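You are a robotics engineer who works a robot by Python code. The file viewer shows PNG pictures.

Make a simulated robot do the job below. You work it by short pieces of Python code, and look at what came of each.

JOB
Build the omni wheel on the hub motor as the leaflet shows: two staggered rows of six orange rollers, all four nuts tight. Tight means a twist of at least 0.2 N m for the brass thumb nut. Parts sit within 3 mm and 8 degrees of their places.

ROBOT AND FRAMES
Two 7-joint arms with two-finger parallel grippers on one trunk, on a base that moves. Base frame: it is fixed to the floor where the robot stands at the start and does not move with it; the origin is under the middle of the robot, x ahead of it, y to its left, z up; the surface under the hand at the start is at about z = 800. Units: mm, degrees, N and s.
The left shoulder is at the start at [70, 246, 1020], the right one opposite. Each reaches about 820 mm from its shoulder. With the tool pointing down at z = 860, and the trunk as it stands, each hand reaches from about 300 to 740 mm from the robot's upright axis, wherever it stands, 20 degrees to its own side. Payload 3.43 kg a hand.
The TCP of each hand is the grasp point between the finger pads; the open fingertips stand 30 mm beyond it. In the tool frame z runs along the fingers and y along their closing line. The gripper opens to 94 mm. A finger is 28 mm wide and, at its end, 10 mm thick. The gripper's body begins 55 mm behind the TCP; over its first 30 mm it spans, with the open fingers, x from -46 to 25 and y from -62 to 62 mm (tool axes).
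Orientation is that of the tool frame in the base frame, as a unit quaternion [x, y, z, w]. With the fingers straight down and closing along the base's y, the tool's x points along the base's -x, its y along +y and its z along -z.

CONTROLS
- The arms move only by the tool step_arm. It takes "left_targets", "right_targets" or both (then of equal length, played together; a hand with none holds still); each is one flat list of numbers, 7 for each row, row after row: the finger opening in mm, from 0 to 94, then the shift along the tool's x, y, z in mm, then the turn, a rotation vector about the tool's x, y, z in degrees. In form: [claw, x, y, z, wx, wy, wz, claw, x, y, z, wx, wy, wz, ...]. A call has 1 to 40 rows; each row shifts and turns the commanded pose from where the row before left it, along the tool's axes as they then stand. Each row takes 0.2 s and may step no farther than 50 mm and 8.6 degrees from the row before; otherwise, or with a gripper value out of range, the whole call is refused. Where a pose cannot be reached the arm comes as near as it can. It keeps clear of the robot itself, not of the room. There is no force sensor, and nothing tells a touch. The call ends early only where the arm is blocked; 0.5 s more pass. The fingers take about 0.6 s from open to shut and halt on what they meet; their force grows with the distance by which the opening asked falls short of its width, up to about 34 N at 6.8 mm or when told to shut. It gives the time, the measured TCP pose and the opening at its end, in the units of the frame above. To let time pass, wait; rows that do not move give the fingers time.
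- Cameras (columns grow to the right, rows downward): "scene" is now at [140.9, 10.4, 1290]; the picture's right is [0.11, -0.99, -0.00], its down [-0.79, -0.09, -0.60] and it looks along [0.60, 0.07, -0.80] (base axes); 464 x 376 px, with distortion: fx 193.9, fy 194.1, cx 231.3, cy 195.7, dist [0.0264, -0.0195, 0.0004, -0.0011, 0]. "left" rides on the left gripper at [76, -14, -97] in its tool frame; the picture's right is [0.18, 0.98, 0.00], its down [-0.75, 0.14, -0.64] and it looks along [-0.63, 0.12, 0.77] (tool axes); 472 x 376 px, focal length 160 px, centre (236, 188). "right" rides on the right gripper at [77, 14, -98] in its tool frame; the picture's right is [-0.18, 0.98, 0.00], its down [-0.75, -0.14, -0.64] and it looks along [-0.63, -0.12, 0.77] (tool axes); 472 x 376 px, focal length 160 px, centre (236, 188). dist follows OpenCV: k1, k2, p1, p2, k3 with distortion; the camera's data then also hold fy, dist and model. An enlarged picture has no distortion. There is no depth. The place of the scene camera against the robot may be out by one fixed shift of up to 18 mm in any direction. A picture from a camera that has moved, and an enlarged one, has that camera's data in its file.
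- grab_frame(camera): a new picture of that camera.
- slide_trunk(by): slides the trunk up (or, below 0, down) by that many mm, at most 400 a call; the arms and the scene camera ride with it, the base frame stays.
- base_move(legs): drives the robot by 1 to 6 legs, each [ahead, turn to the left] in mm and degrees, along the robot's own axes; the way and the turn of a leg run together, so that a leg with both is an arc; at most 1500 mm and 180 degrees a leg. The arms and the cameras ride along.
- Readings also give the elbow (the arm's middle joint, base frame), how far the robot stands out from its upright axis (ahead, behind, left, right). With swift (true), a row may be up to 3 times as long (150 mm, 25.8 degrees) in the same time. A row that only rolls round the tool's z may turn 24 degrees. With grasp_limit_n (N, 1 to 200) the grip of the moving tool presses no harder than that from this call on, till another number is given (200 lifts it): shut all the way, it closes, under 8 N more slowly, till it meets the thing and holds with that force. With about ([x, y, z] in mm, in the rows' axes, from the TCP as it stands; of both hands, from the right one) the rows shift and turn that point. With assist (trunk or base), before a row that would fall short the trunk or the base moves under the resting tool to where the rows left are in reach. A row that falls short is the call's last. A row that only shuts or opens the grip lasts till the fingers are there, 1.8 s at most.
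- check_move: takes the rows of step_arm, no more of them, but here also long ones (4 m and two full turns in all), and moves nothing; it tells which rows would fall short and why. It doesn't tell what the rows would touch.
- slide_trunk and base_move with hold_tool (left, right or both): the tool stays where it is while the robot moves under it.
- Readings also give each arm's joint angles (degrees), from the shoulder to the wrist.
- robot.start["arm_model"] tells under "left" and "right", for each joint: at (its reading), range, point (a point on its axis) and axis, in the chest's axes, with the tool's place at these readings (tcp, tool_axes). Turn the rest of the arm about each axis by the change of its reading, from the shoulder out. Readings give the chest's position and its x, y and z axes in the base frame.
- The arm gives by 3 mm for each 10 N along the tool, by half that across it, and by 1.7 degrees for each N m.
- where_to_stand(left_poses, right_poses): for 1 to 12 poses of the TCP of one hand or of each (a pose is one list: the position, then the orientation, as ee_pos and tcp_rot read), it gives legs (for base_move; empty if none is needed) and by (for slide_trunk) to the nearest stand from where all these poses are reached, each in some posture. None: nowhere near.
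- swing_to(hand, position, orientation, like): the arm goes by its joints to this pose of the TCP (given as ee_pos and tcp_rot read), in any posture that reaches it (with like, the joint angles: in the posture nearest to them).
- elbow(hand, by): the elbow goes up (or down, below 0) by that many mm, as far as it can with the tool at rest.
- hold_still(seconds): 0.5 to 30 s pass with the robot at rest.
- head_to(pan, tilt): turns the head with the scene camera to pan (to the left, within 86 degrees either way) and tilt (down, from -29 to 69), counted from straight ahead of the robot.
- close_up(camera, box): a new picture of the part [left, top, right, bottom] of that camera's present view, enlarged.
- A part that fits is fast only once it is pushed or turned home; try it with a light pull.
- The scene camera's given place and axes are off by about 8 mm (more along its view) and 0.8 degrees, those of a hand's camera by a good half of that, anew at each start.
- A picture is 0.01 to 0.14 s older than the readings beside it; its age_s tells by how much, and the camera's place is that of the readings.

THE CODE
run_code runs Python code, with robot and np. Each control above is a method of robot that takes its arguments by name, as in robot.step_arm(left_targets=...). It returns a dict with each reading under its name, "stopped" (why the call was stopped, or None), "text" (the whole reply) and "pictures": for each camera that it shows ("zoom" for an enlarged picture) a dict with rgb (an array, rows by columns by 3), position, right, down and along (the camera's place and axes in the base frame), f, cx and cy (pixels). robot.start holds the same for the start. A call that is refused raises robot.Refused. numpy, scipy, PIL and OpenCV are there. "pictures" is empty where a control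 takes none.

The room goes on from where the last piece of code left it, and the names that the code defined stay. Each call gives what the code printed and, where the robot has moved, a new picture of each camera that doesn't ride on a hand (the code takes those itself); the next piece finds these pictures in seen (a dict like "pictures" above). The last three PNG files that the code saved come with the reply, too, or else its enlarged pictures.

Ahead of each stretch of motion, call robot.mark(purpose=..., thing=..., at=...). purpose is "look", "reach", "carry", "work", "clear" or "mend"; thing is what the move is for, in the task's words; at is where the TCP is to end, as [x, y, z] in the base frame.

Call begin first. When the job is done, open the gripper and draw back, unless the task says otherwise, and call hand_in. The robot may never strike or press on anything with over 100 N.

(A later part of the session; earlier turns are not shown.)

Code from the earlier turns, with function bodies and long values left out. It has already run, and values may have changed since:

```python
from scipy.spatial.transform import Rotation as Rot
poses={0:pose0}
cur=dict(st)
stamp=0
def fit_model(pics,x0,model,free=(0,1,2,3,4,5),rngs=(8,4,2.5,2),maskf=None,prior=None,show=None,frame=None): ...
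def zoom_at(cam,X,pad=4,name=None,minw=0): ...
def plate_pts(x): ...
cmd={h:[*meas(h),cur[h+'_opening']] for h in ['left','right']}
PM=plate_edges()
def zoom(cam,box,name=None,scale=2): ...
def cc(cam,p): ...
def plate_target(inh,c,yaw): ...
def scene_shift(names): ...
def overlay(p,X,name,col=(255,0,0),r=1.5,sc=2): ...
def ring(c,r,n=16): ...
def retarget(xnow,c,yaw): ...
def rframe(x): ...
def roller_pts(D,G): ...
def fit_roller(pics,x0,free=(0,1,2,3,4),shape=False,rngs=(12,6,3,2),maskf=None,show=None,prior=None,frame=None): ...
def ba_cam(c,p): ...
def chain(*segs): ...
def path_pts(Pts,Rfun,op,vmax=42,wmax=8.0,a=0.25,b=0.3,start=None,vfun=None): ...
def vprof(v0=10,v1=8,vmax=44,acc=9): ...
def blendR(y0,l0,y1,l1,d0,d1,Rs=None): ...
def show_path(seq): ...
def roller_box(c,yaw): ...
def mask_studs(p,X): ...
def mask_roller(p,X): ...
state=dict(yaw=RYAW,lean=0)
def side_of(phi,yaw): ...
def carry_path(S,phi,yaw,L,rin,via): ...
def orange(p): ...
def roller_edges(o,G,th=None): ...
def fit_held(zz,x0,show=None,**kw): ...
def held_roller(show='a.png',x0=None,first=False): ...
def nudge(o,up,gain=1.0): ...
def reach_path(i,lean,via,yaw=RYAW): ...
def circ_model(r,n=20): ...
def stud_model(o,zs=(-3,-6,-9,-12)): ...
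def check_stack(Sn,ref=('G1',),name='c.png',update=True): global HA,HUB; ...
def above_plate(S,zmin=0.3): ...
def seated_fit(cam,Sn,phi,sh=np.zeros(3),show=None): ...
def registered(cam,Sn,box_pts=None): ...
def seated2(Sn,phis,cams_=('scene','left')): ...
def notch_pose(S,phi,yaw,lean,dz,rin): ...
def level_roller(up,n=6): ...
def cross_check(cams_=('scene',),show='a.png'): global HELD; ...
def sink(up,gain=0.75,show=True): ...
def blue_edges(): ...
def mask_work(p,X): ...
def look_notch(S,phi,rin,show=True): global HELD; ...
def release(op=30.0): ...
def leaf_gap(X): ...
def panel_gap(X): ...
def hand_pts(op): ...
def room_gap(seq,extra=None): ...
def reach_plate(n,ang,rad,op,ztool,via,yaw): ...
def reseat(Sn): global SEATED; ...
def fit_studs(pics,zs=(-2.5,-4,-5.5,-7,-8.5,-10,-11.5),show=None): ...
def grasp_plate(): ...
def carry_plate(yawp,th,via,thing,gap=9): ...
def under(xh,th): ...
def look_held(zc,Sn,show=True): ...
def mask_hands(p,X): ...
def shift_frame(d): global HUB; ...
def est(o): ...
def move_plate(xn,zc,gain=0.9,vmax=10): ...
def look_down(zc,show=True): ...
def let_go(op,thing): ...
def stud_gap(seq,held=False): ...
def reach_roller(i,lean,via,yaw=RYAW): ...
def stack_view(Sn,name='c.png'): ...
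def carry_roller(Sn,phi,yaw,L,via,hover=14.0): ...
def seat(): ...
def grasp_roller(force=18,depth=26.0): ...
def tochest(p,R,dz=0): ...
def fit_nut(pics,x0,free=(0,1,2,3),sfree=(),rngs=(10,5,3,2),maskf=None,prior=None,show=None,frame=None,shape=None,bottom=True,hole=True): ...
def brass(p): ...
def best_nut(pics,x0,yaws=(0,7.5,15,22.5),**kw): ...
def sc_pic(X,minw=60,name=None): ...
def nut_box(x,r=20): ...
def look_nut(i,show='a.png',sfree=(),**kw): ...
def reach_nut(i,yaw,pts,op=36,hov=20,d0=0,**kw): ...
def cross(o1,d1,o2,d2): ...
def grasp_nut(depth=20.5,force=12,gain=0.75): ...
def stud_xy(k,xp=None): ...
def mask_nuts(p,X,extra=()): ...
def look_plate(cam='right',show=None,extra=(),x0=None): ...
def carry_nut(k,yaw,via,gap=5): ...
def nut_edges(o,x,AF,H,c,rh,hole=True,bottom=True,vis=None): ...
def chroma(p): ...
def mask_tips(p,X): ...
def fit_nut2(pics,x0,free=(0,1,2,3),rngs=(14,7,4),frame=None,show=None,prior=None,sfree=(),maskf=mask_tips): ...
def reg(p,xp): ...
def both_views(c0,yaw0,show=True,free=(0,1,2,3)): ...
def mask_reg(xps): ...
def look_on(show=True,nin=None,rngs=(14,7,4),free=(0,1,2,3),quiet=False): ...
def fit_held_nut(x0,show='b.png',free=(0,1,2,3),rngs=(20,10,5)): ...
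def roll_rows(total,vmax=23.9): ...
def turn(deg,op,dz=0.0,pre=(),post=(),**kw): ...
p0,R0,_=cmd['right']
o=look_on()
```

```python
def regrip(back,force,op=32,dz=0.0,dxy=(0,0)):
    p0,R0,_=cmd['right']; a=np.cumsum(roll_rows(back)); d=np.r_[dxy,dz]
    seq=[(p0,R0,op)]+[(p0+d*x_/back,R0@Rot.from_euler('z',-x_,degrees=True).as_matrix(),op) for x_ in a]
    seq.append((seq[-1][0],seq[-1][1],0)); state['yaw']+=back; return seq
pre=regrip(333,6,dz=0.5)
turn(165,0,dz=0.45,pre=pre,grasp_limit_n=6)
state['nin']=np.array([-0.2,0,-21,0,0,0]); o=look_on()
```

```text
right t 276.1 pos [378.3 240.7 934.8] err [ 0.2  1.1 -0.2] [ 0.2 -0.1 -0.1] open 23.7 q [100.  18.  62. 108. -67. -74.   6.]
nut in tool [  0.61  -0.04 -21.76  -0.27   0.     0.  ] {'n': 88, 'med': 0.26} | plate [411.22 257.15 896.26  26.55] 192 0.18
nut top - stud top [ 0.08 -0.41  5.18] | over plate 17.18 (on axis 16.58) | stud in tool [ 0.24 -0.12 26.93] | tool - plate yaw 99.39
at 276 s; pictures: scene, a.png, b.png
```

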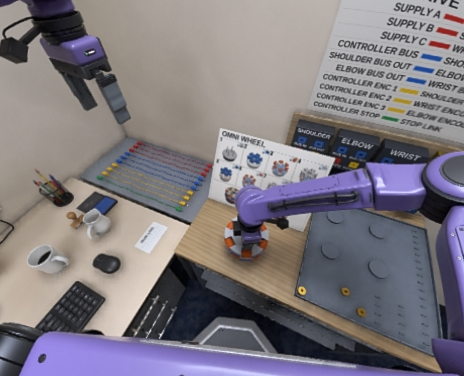

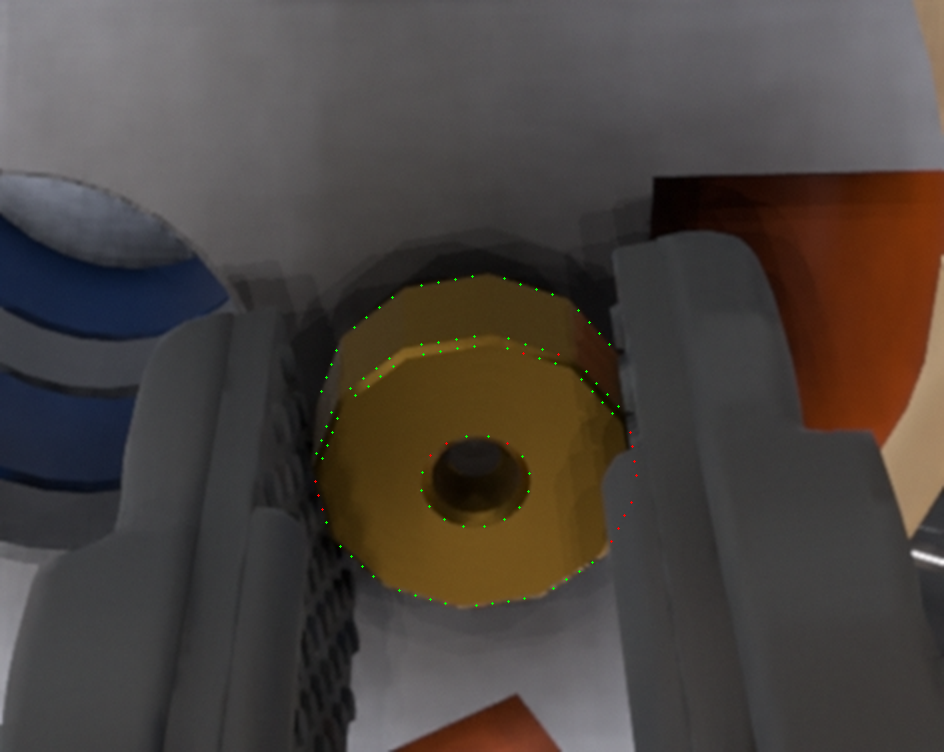

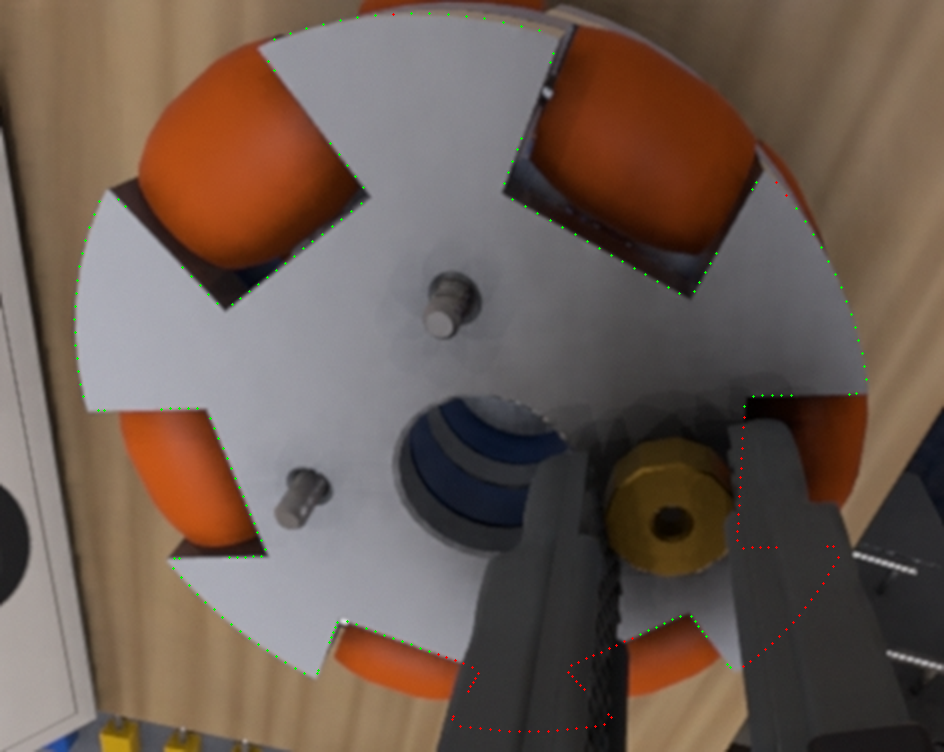

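```python
state['nin']=o['x']; turn(165,0,dz=0.45); o=look_on()
```

```text
right t 278.4 pos [378.8 239.  934.2] err [ 0.7 -0.6 -0.3] [ 0.18 -0.18 -0.15] open 23.7 q [119.   2.  43. 107. -53. -49. 158.]
nut in tool [  0.42  -0.06 -21.44   0.42   0.     0.  ] {'n': 92, 'med': 0.16} | plate [411.61 256.07 896.57  26.61] 207 0.25
nut top - stud top [-0.26  0.46  4.54] | over plate 16.54 (on axis 15.79) | stud in tool [-0.06 -0.15 25.97] | tool - plate yaw 294.22
at 278 s; pictures: scene, a.png, b.png
```

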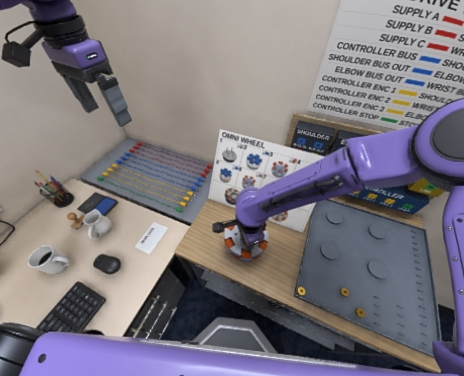

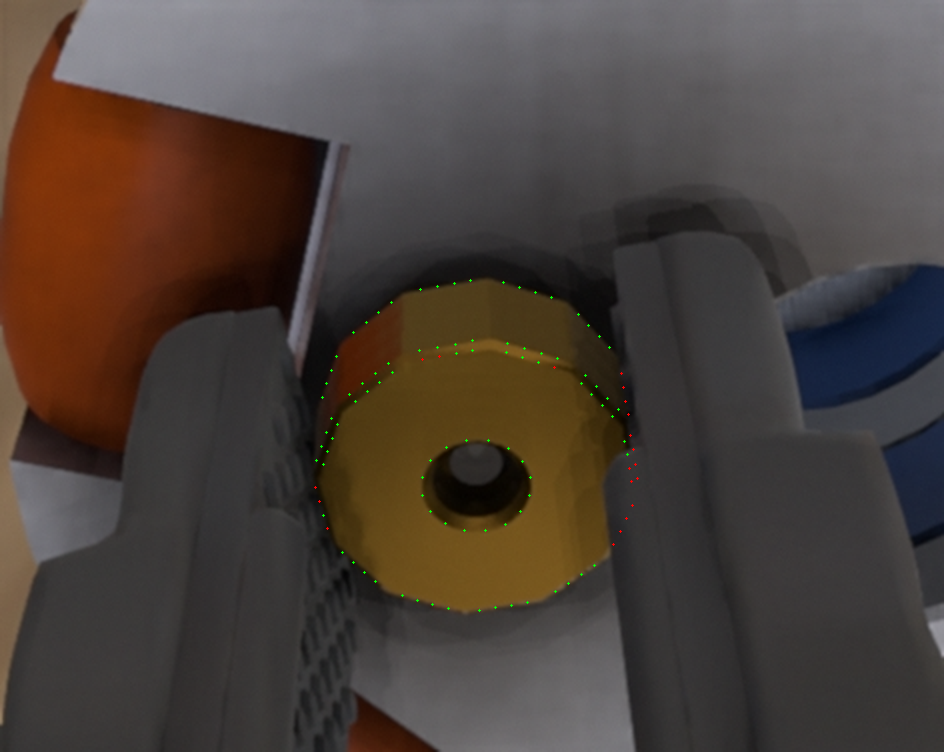

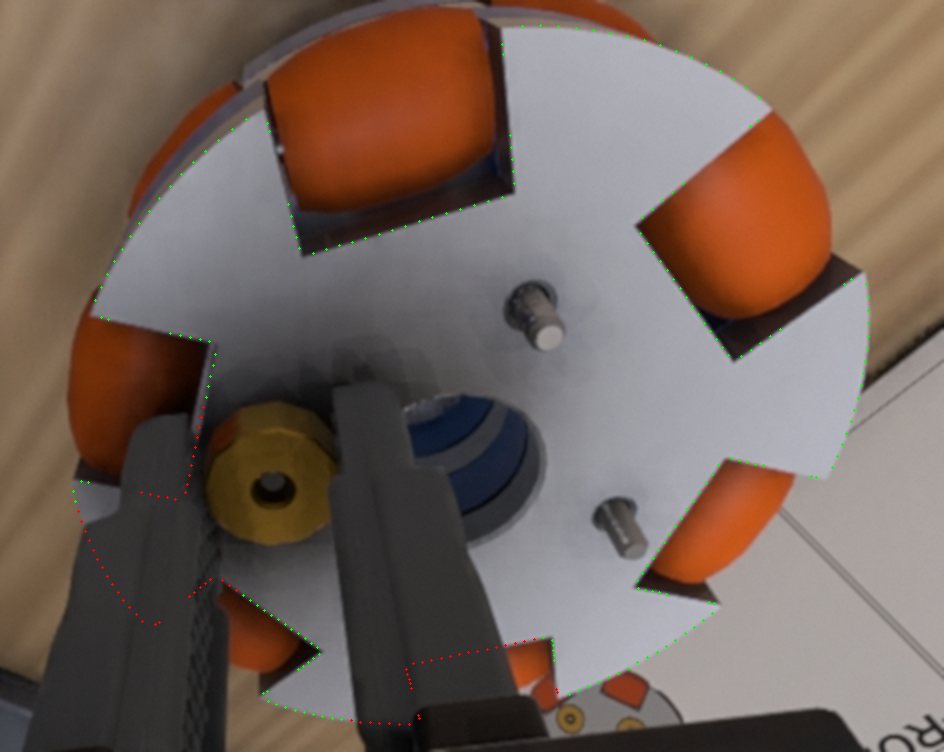

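```python
LOG=[]
def log(o): LOG.append((state['k'],round(state['yaw'],1),round(o['h'],2),round(o['c'][2]-o['xp'][2],2),round(o['x'][3],1),round(o['xp'][3],2)))
pre=regrip(330,6,dz=0.0)
turn(165,0,dz=0.45,pre=pre,grasp_limit_n=6)
state['nin']=np.array([0,0,-21.3,0,0,0]); o=look_on(); log(o)
```

```text
right t 285.6 pos [378.8 239.8 934.1] err [0.7 0.2 0. ] [ 0.2 -0.1 -0. ] open 23.7 q [ 98.  18.  62. 107. -69. -75.   7.]
nut in tool [  0.77  -0.04 -21.57   0.58   0.     0.  ] {'n': 88, 'med': 0.22} | plate [411.03 256.35 896.37  26.64] 192 0.17
nut top - stud top [ 0.1  -0.43  4.29] | over plate 16.29 (on axis 15.66) | stud in tool [ 0.36 -0.12 25.87] | tool - plate yaw 99.32
at 286 s; pictures: scene, a.png, b.png
```

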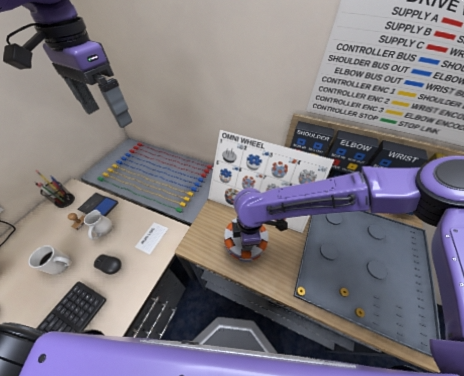

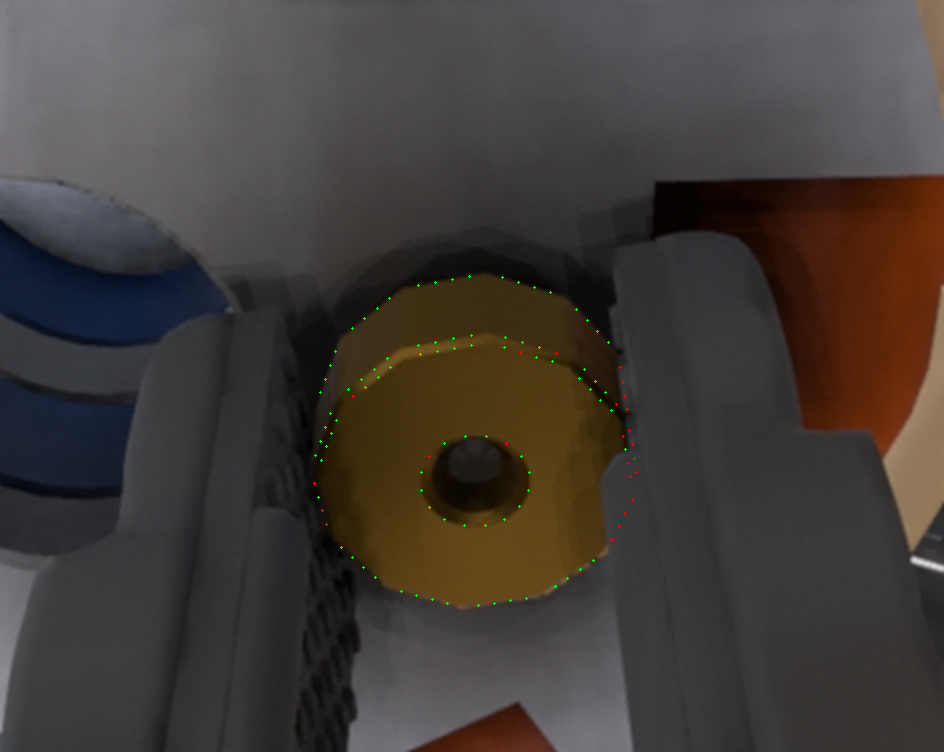

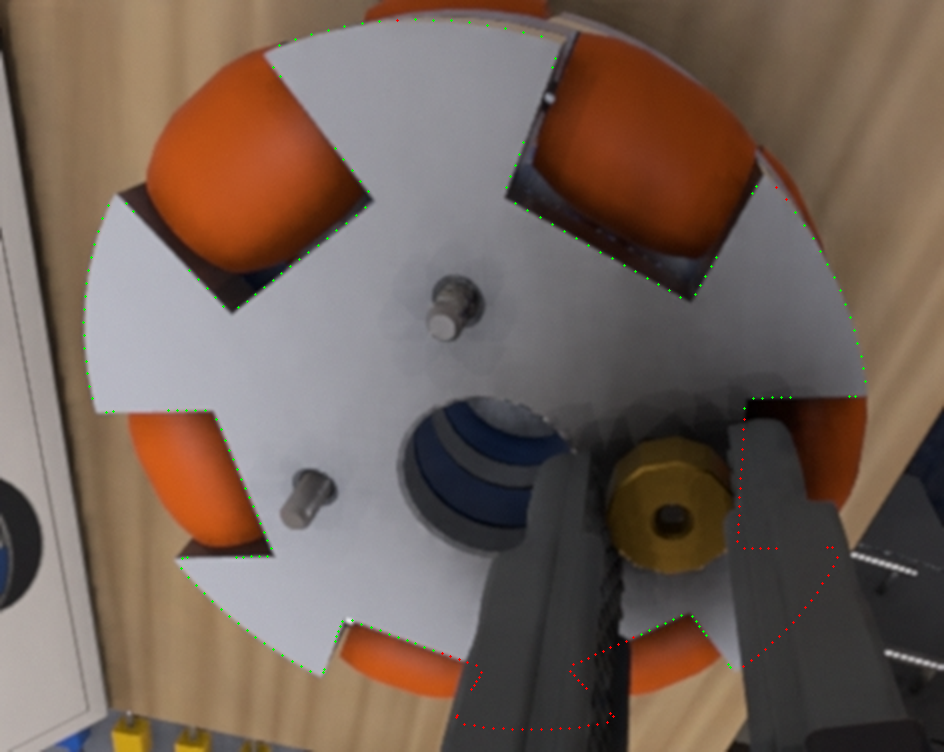

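```python
state['nin']=o['x']; turn(165,0,dz=0.45); o=look_on(); log(o)
```

```text
right t 287.8 pos [378.2 239.5 932. ] err [ 0.1 -0.1 -1.6] [ 0.03 -0.25 -0.26] open 23.7 q [119.   2.  43. 107. -53. -49. 158.]
nut in tool [  0.18  -0.04 -20.45   2.34   0.     0.  ] {'n': 91, 'med': 0.25} | plate [411.17 256.52 895.67  26.6 ] 203 0.25
nut top - stud top [-0.21  0.47  3.68] | over plate 15.68 (on axis 14.97) | stud in tool [-0.27 -0.2  24.13] | tool - plate yaw 294.08
at 288 s; pictures: scene, a.png, b.png
```

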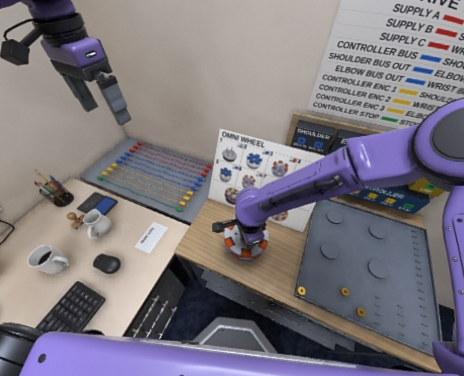

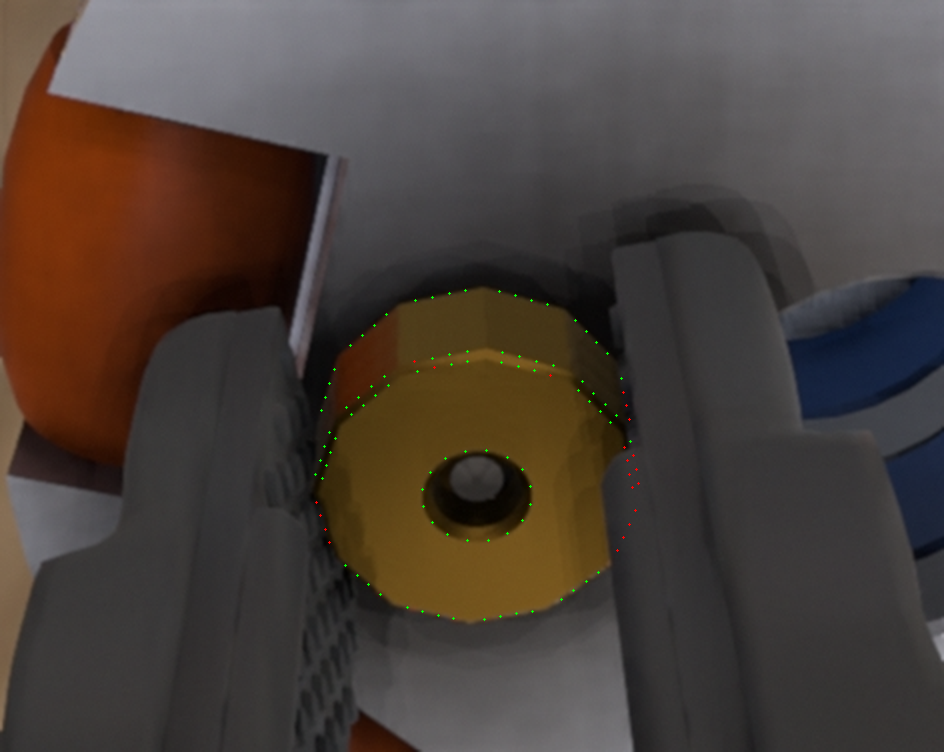

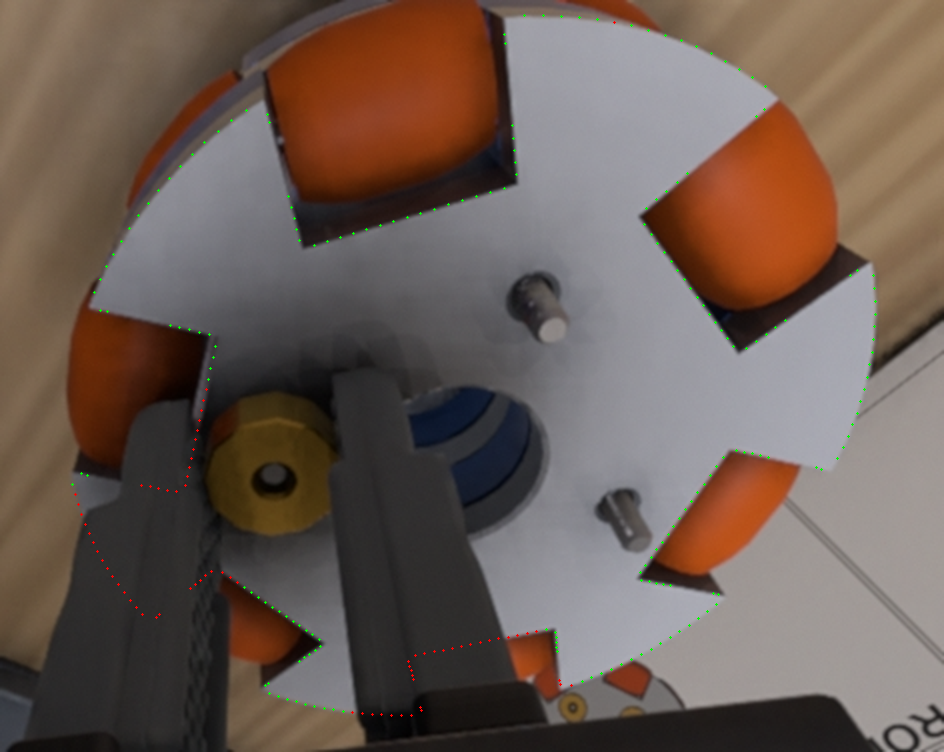

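```python
pre=regrip(332,6,dz=0.4)
turn(75,0,dz=0.2,pre=pre,grasp_limit_n=6)
state['nin']=np.array([0,0,-21.3,0,0,0]); o=look_on(); log(o)
```

```text
right t 294.1 pos [379.1 239.4 932.1] err [ 1.  -0.2 -1.7] [ 0.04 -0.11 -0.08] open 23.9 q [ 90.  21.  71. 107. -72. -85. -83.]
nut in tool [  0.29  -0.06 -19.53   1.81   0.     0.  ] {'n': 92, 'med': 0.22} | plate [410.81 256.54 896.34  26.52] 199 0.22
nut top - stud top [0.6  0.35 3.85] | over plate 15.85 (on axis 14.83) | stud in tool [-0.41 -0.03 23.39] | tool - plate yaw 191.33
at 294 s; pictures: scene, a.png, b.png
```

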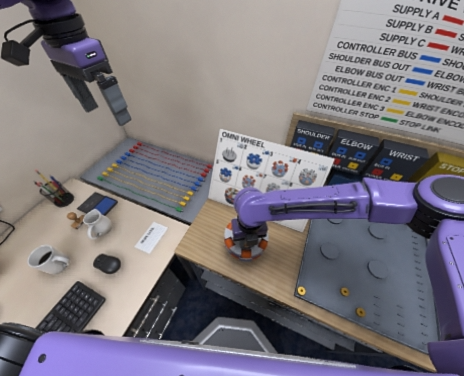

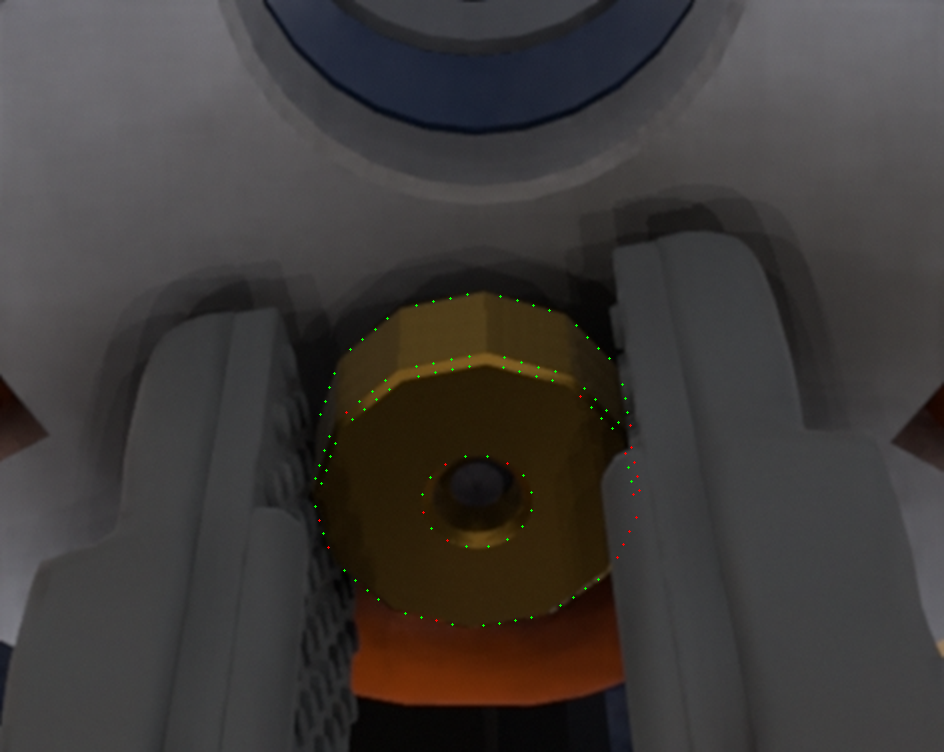

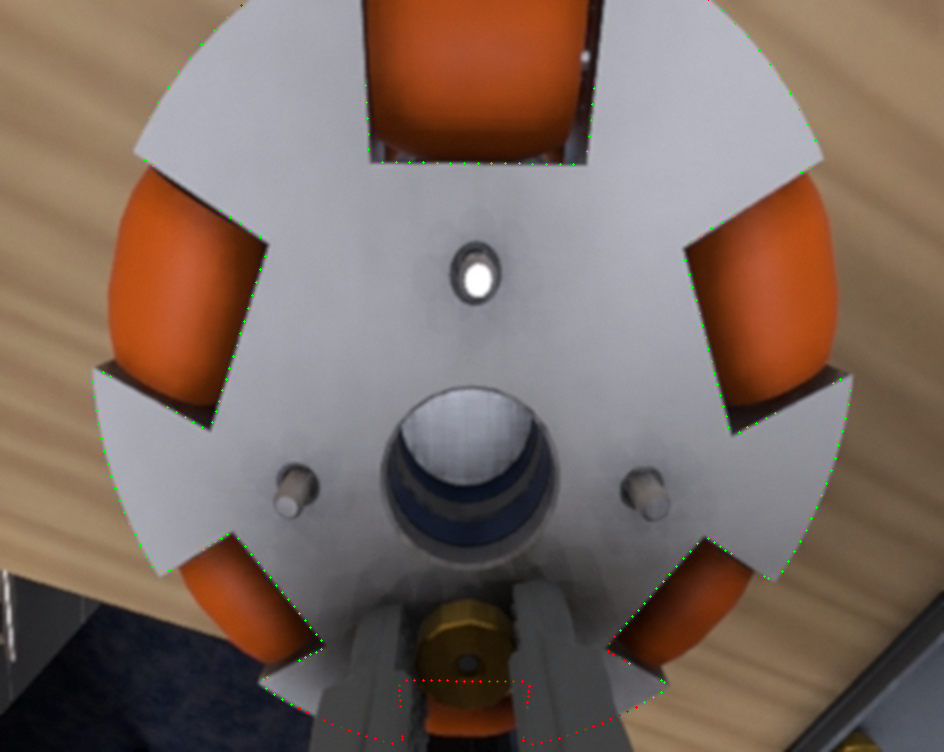

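```python
state['nin']=o['x']; turn(135,0,dz=0.2); o=look_on(); log(o)
```

```text
right t 296.1 pos [379.  238.9 932.2] err [ 0.9 -0.7 -1.4] [-0.01 -0.16  0.03] open 24.5 q [102.  15.  58. 107. -67. -70.  47.]
nut in tool [ -0.4   -0.   -19.96  -9.78   0.     0.  ] {'n': 86, 'med': 0.18} | plate [411.36 256.38 896.21  26.54] 166 0.15
nut top - stud top [-0.3  -0.2   3.73] | over plate 15.73 (on axis 15.33) | stud in tool [-0.65 -0.26 23.69] | tool - plate yaw 56.48
at 296 s; pictures: scene, a.png, b.png
```

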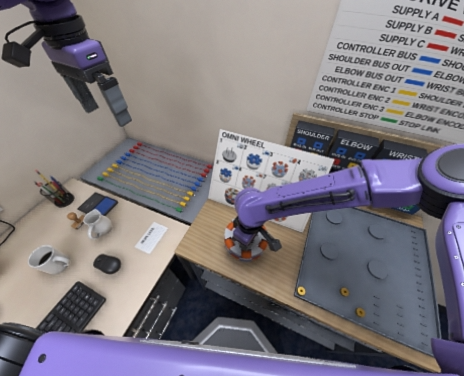

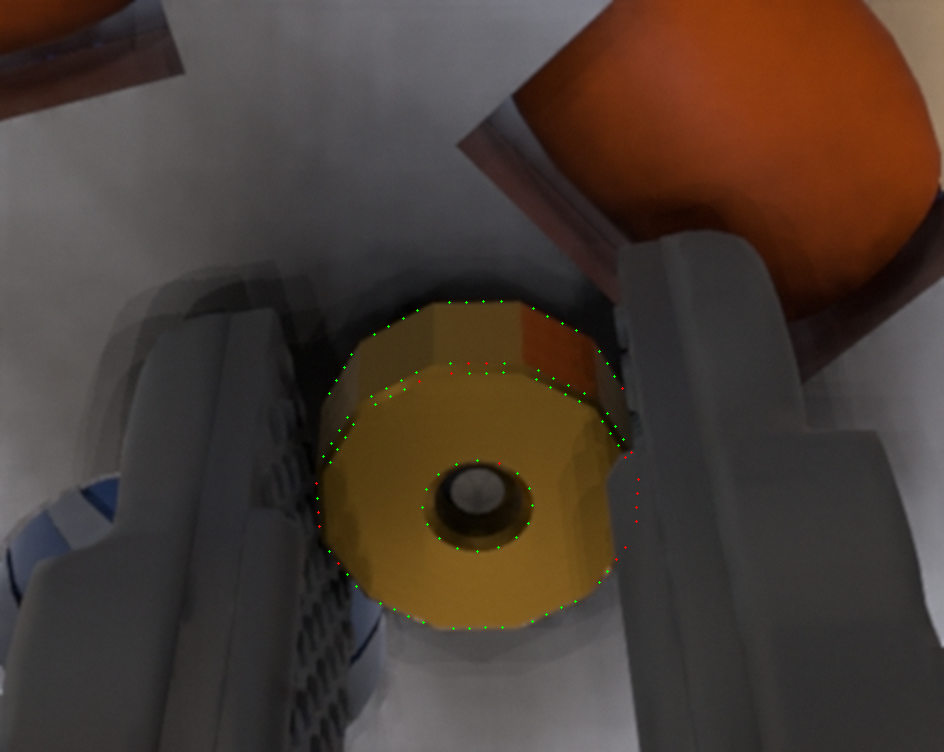

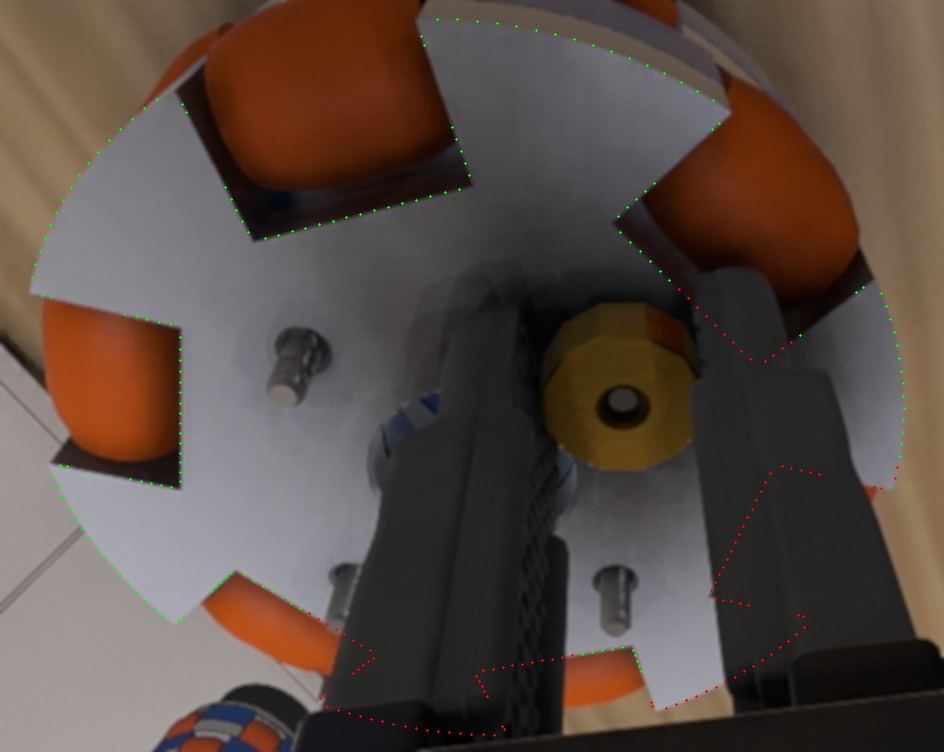

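```python
LFIX=None
def world_plate():
    """top plate's pose from the two standing cameras (their poses held fixed)"""
    global LFIX
    out=[]
    for cam in('scene','left'):
        x0=state.get('wp_'+cam,[411.5,256.2,899 if cam=='scene' else 896,26.6,0,0])
        z=zoom_at(cam,plate_pts(x0),pad=6); p=cc(cam,z)
        if cam=='left':
            if LFIX is None: LFIX={k:p[k].copy() for k in('position','right','down','along')}
            p={**p,**LFIX}
        ex=[stud_xy(state['k'],x0)+[0,0,3.5]]
        xp,ip=fit_model([p],x0,PM,maskf=lambda p_,X:mask_nuts(p_,X,ex),rngs=(10,5,3,2),prior=[9,9,9,3,.05,.05]); out.append(xp)
        if ip['n']>40 and ip['med']<0.3: state['wp_'+cam]=xp
        print(cam,xp[:4].round(2),ip['n'],round(ip['med'],2),end=' | ')
    print(); return out
def twist_report(o,w):
    py=w[1][3]; rel=(o['ty']-o['xp'][3]); lag=(rel+py-state['yaw']+180)%360-180
    print('wrist lag %.2f | nut on plate (mod 30) %.2f | plate yaw %.2f | opening %.1f'%(lag,(rel+o['x'][3])%30,py,cur['right_opening']))
def best_yaw():
    pn=cc('right',zoom('right',[200,130,280,194])); t,R,_=poses[stamp]['right']; F=(t,R@np.diag([1.,-1,-1])); n=state['nin']
    L=[fit_nut2([pn],[*n[:3],y,0,0],frame=F) for y in(-10,0,10)]; return min(L,key=lambda v:v[1]['med']-v[1]['n']*0.002)[0]
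w=world_plate(); twist_report(o,w)
state['nin']=o['x']; p0,R0,_=cmd['right']
turn(15,0,pre=[(p0,R0,0)],grasp_limit_n=18)
state['nin']=best_yaw(); o=look_on(); w=world_plate(); twist_report(o,w)
```

```text
scene [411.81 255.86 897.17  26.6 ] 84 0.05 | left [410.63 254.43 895.63  26.61] 190 0.07 | 
wrist lag 0.10 | nut on plate (mod 30) 16.70 | plate yaw 26.61 | opening 24.5
right t 297.4 pos [379.  239.1 932.1] err [ 0.9 -0.5 -1.5] [-0.19 -0.13  0.14] open 23.5 q [104.  14.  56. 107. -66. -68.  61.]
nut in tool [ -0.24  -0.04 -19.9   -0.67   0.     0.  ] {'n': 86, 'med': 0.19} | plate [411.48 255.82 896.11  26.54] 161 0.18
nut top - stud top [-0.42  0.02  3.64] | over plate 15.64 (on axis 15.35) | stud in tool [-0.39 -0.35 23.54] | tool - plate yaw 41.61
scene [411.56 255.58 897.32  26.56] 80 0.05 | left [410.76 254.49 895.5   26.62] 194 0.08 | 
wrist lag 0.24 | nut on plate (mod 30) 10.94 | plate yaw 26.62 | opening 23.5
at 297 s; pictures: scene, a.png, b.png
```

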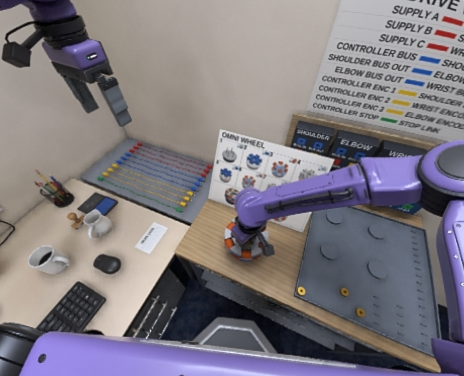

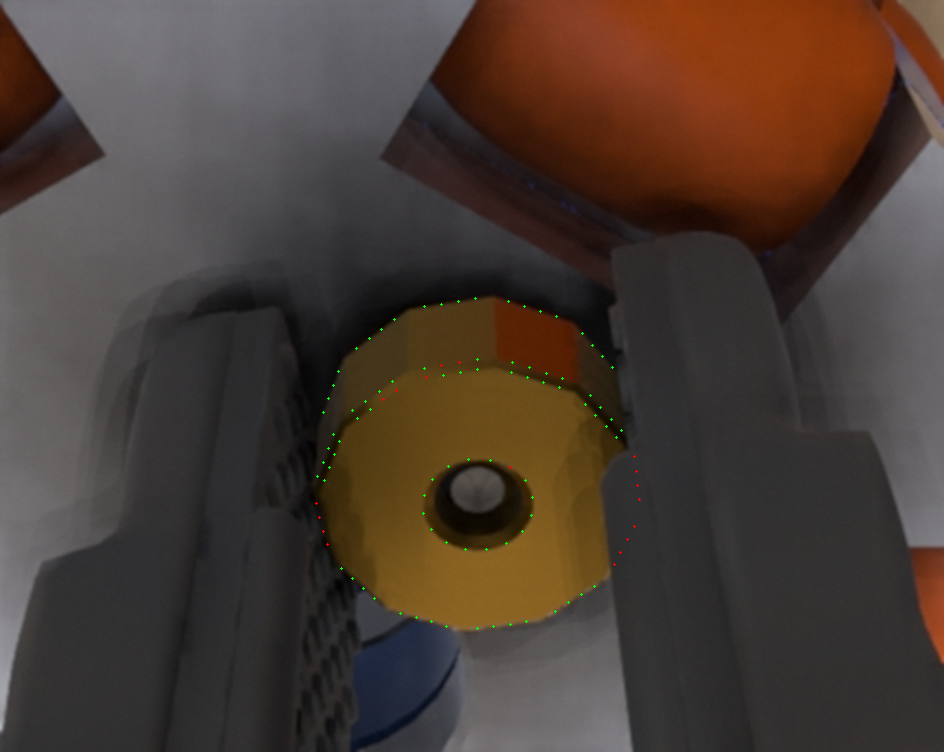

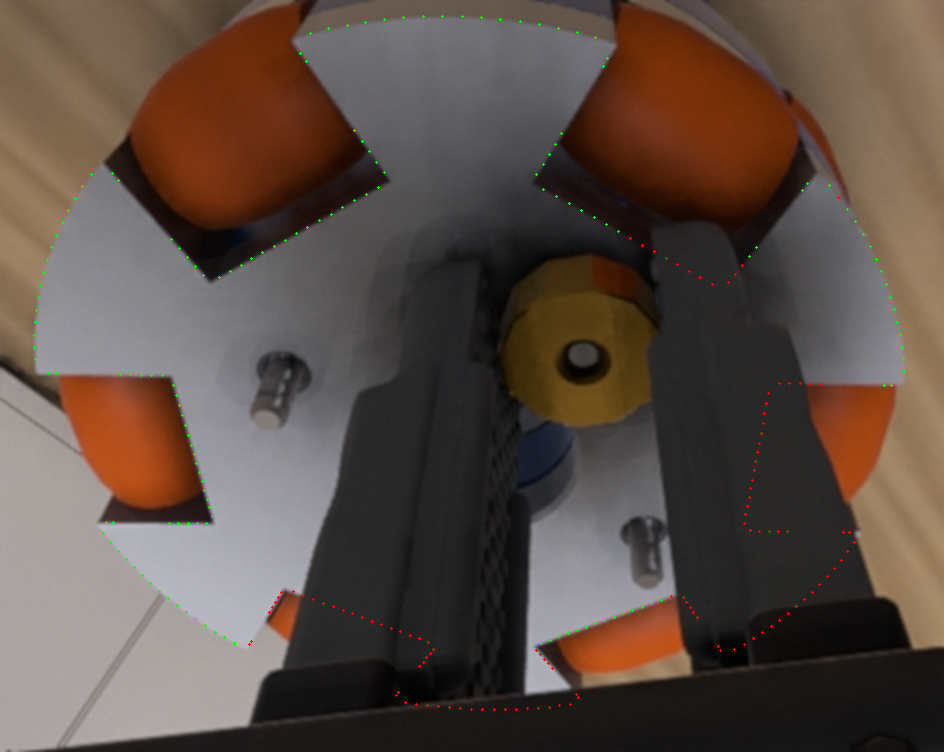

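```python
state['nin']=o['x']; turn(10,0)
state['nin']=best_yaw(); o=look_on(); w=world_plate(); twist_report(o,w)
```

```text
right t 298.4 pos [378.  239.3 930.6] err [-0.1 -0.3 -3. ] [ 0.27 -0.25  0.15] open 23.5 q [106.  13.  55. 107. -66. -65.  71.]
nut in tool [ -0.62  -0.03 -20.08   0.66   0.     0.  ] {'n': 91, 'med': 0.31} | plate [411.45 255.54 895.49  26.43] 154 0.22
nut top - stud top [-0.4   0.24  3.51] | over plate 15.51 (on axis 15.40) | stud in tool [-0.61 -0.43 23.59] | tool - plate yaw 31.69
scene [411.78 255.03 897.18  26.48] 75 0.06 | left [410.96 253.94 895.44  26.6 ] 196 0.07 | 
wrist lag 0.28 | nut on plate (mod 30) 2.34 | plate yaw 26.60 | opening 23.5
at 298 s; pictures: scene, a.png, b.png
```

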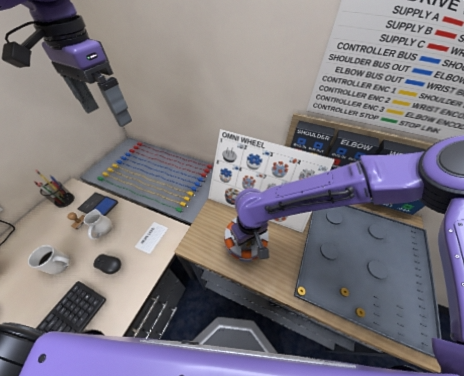

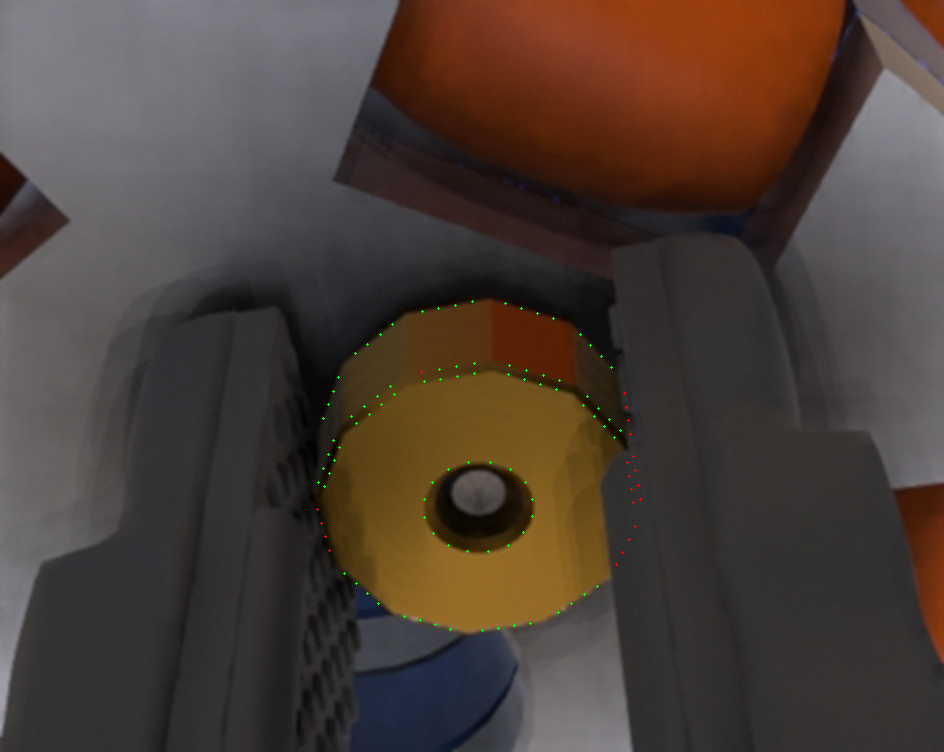

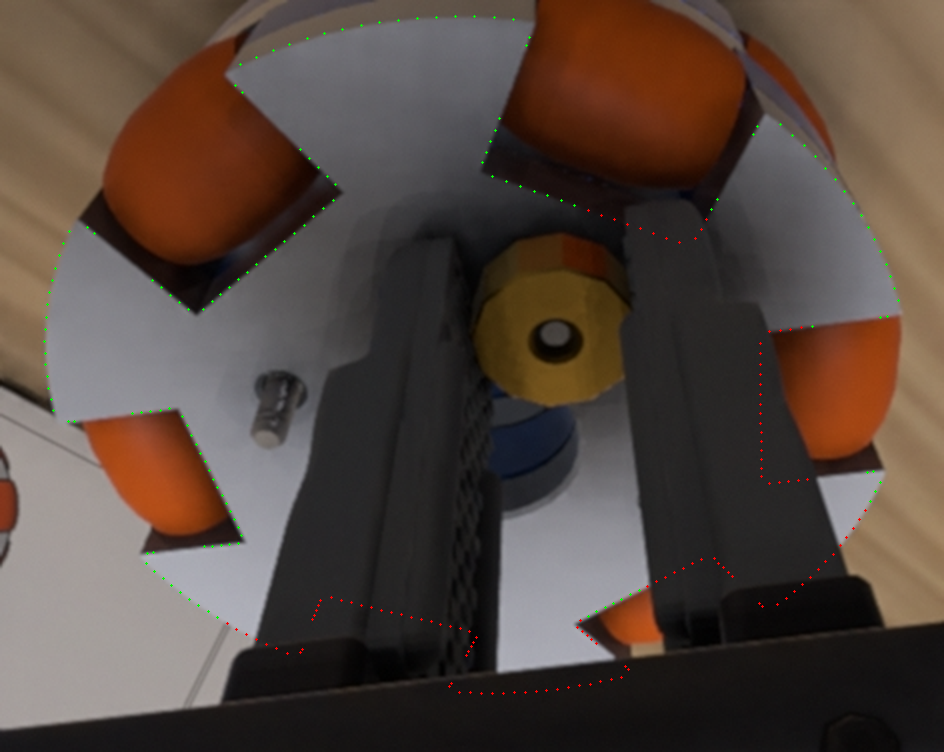

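```python
state['nin']=o['x']; turn(15,0)
state['nin']=best_yaw(); o=look_on(); w=world_plate(); twist_report(o,w)
```

```text
right t 299.3 pos [377.8 239.4 930.5] err [-0.3 -0.2 -3.1] [ 0.19 -0.17  0.18] open 23.5 q [108.  12.  53. 107. -64. -63.  85.]
nut in tool [ -0.68  -0.02 -20.09   1.04   0.     0.  ] {'n': 90, 'med': 0.31} | plate [410.96 256.   895.3   26.53] 138 0.19
nut top - stud top [-0.41  0.44  3.49] | over plate 15.49 (on axis 15.37) | stud in tool [-0.67 -0.58 23.57] | tool - plate yaw 16.59
scene [412.03 255.1  898.04  26.49] 77 0.05 | left [411.03 253.8  895.43  26.56] 193 0.07 | 
wrist lag 0.15 | nut on plate (mod 30) 17.63 | plate yaw 26.56 | opening 23.5
at 299 s; pictures: scene, a.png, b.png
```

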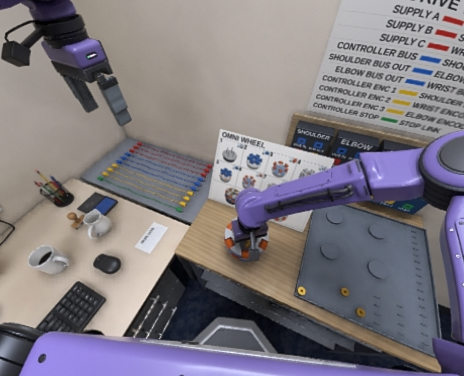

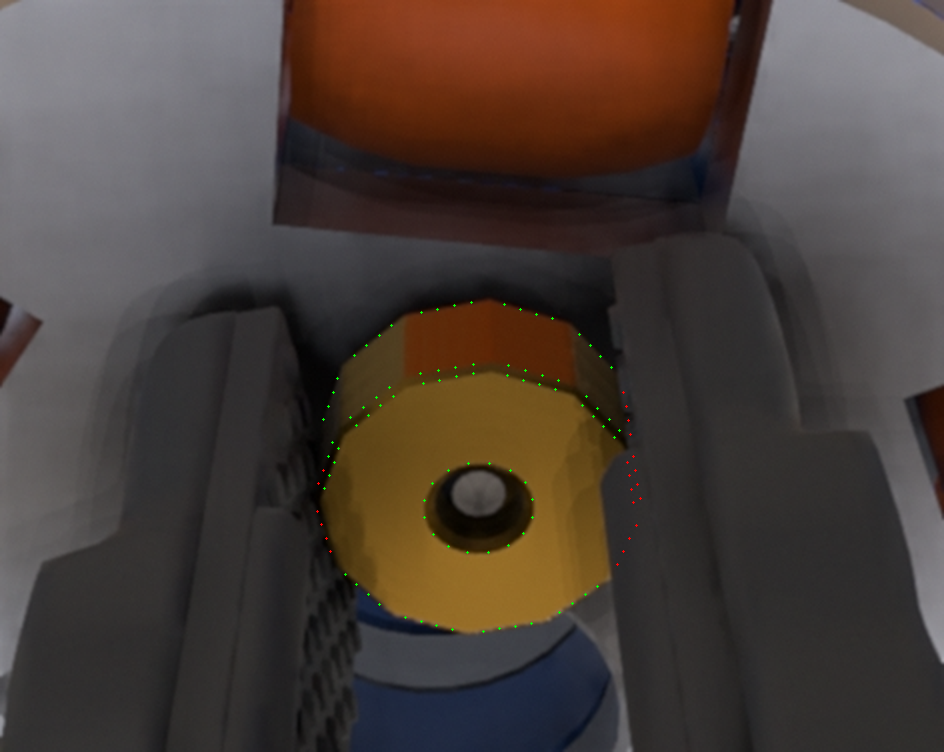

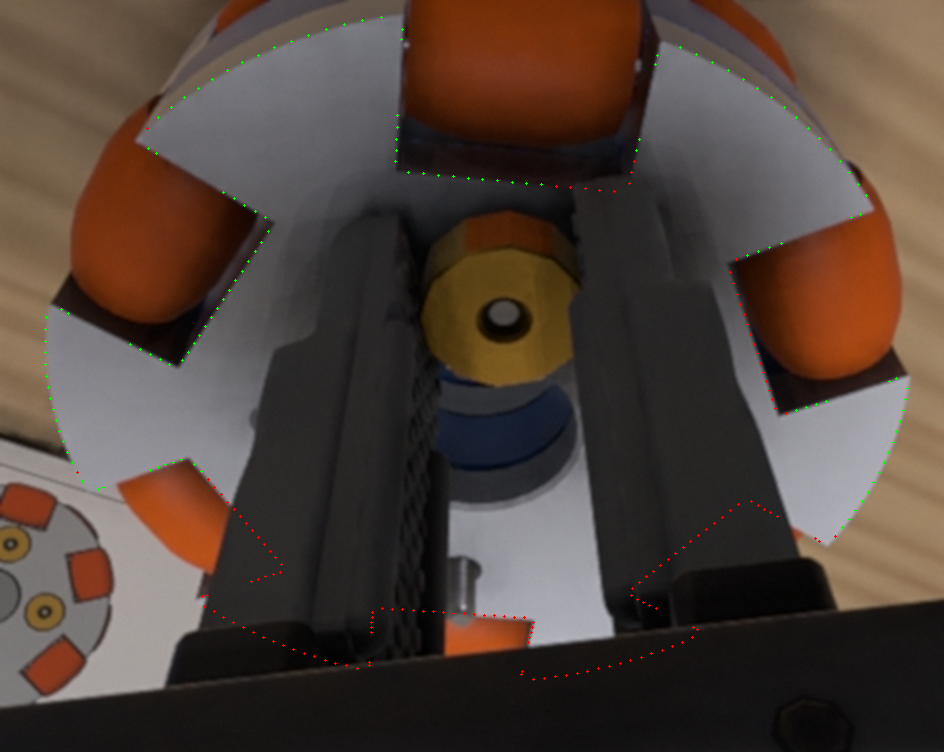

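```python
state['nin']=o['x']; turn(20,0)
state['nin']=best_yaw(); o=look_on(); w=world_plate(); twist_report(o,w)
```

```text
right t 300.3 pos [377.7 239.6 930.5] err [-0.4 -0.  -3.1] [ 0.05 -0.22  0.43] open 23.5 q [110.  10.  51. 107. -62. -60. 103.]
nut in tool [ -0.71  -0.05 -20.05   1.01   0.     0.  ] {'n': 88, 'med': 0.3} | plate [411.01 256.18 895.62  26.5 ] 144 0.17
nut top - stud top [-0.6   0.67  3.46] | over plate 15.46 (on axis 14.89) | stud in tool [-0.98 -0.8  23.51] | tool - plate yaw 356.92
scene [411.81 254.86 897.34  26.47] 77 0.04 | left [410.98 253.75 895.62  26.51] 185 0.07 | 
wrist lag 0.42 | nut on plate (mod 30) 27.92 | plate yaw 26.51 | opening 23.5
at 300 s; pictures: scene, a.png, b.png
```

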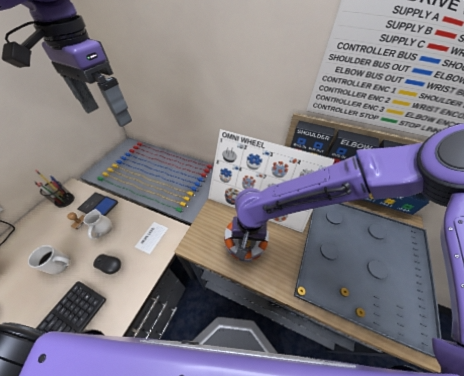

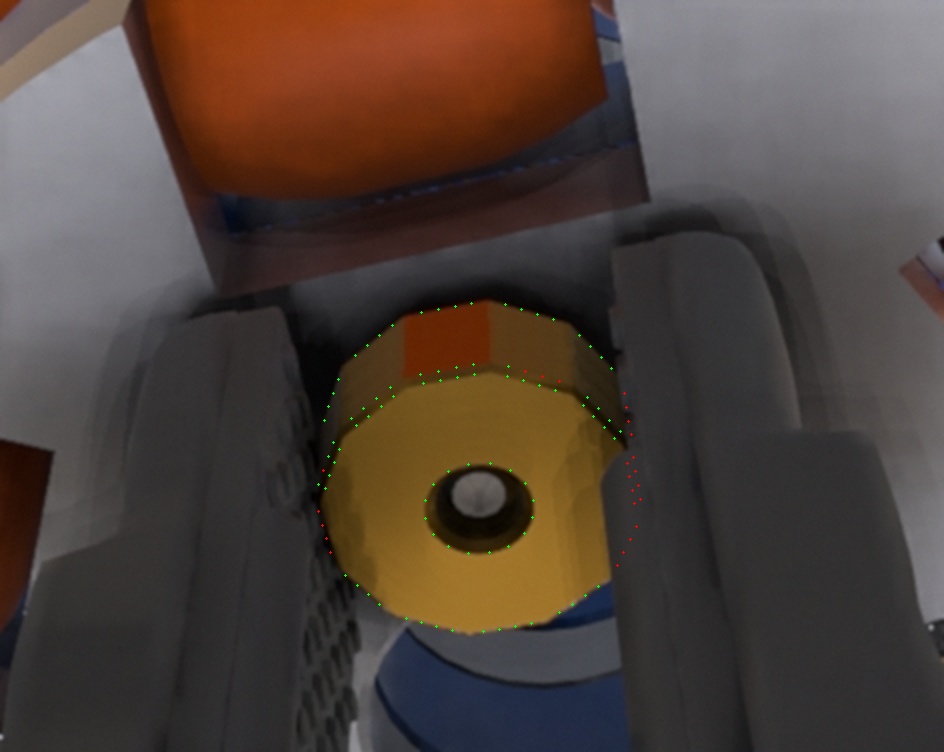

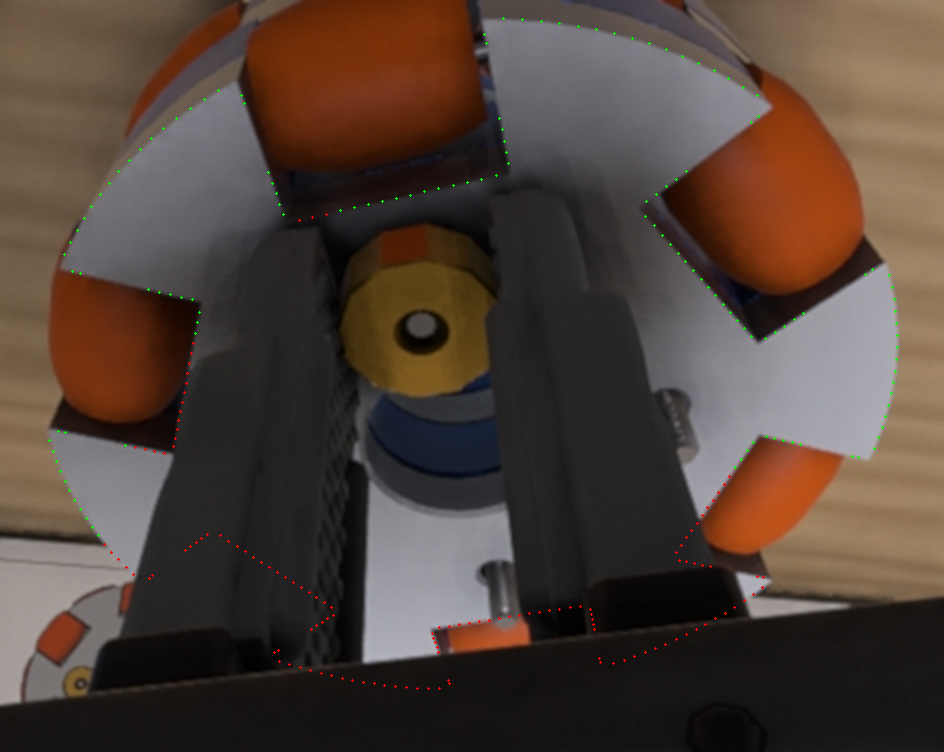

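```python
state['nin']=o['x']; turn(20,0)
state['nin']=best_yaw(); o=look_on(); w=world_plate(); twist_report(o,w)
```

```text
right t 301.3 pos [377.7 239.8 930.4] err [-0.4  0.2 -3.2] [ 0.23 -0.11  0.21] open 23.5 q [113.   8.  49. 107. -60. -57. 121.]
nut in tool [ -0.67  -0.03 -20.02   2.94   0.     0.  ] {'n': 90, 'med': 0.25} | plate [411.21 255.73 895.62  26.46] 149 0.19
nut top - stud top [-0.6   0.89  3.36] | over plate 15.36 (on axis 14.39) | stud in tool [-1.22 -0.9  23.37] | tool - plate yaw 336.70
scene [412.16 255.16 899.52  26.47] 72 0.05 | left [411.41 254.02 895.01  26.57] 196 0.08 | 
wrist lag 0.27 | nut on plate (mod 30) 9.64 | plate yaw 26.57 | opening 23.5
at 301 s; pictures: scene, a.png, b.png
```

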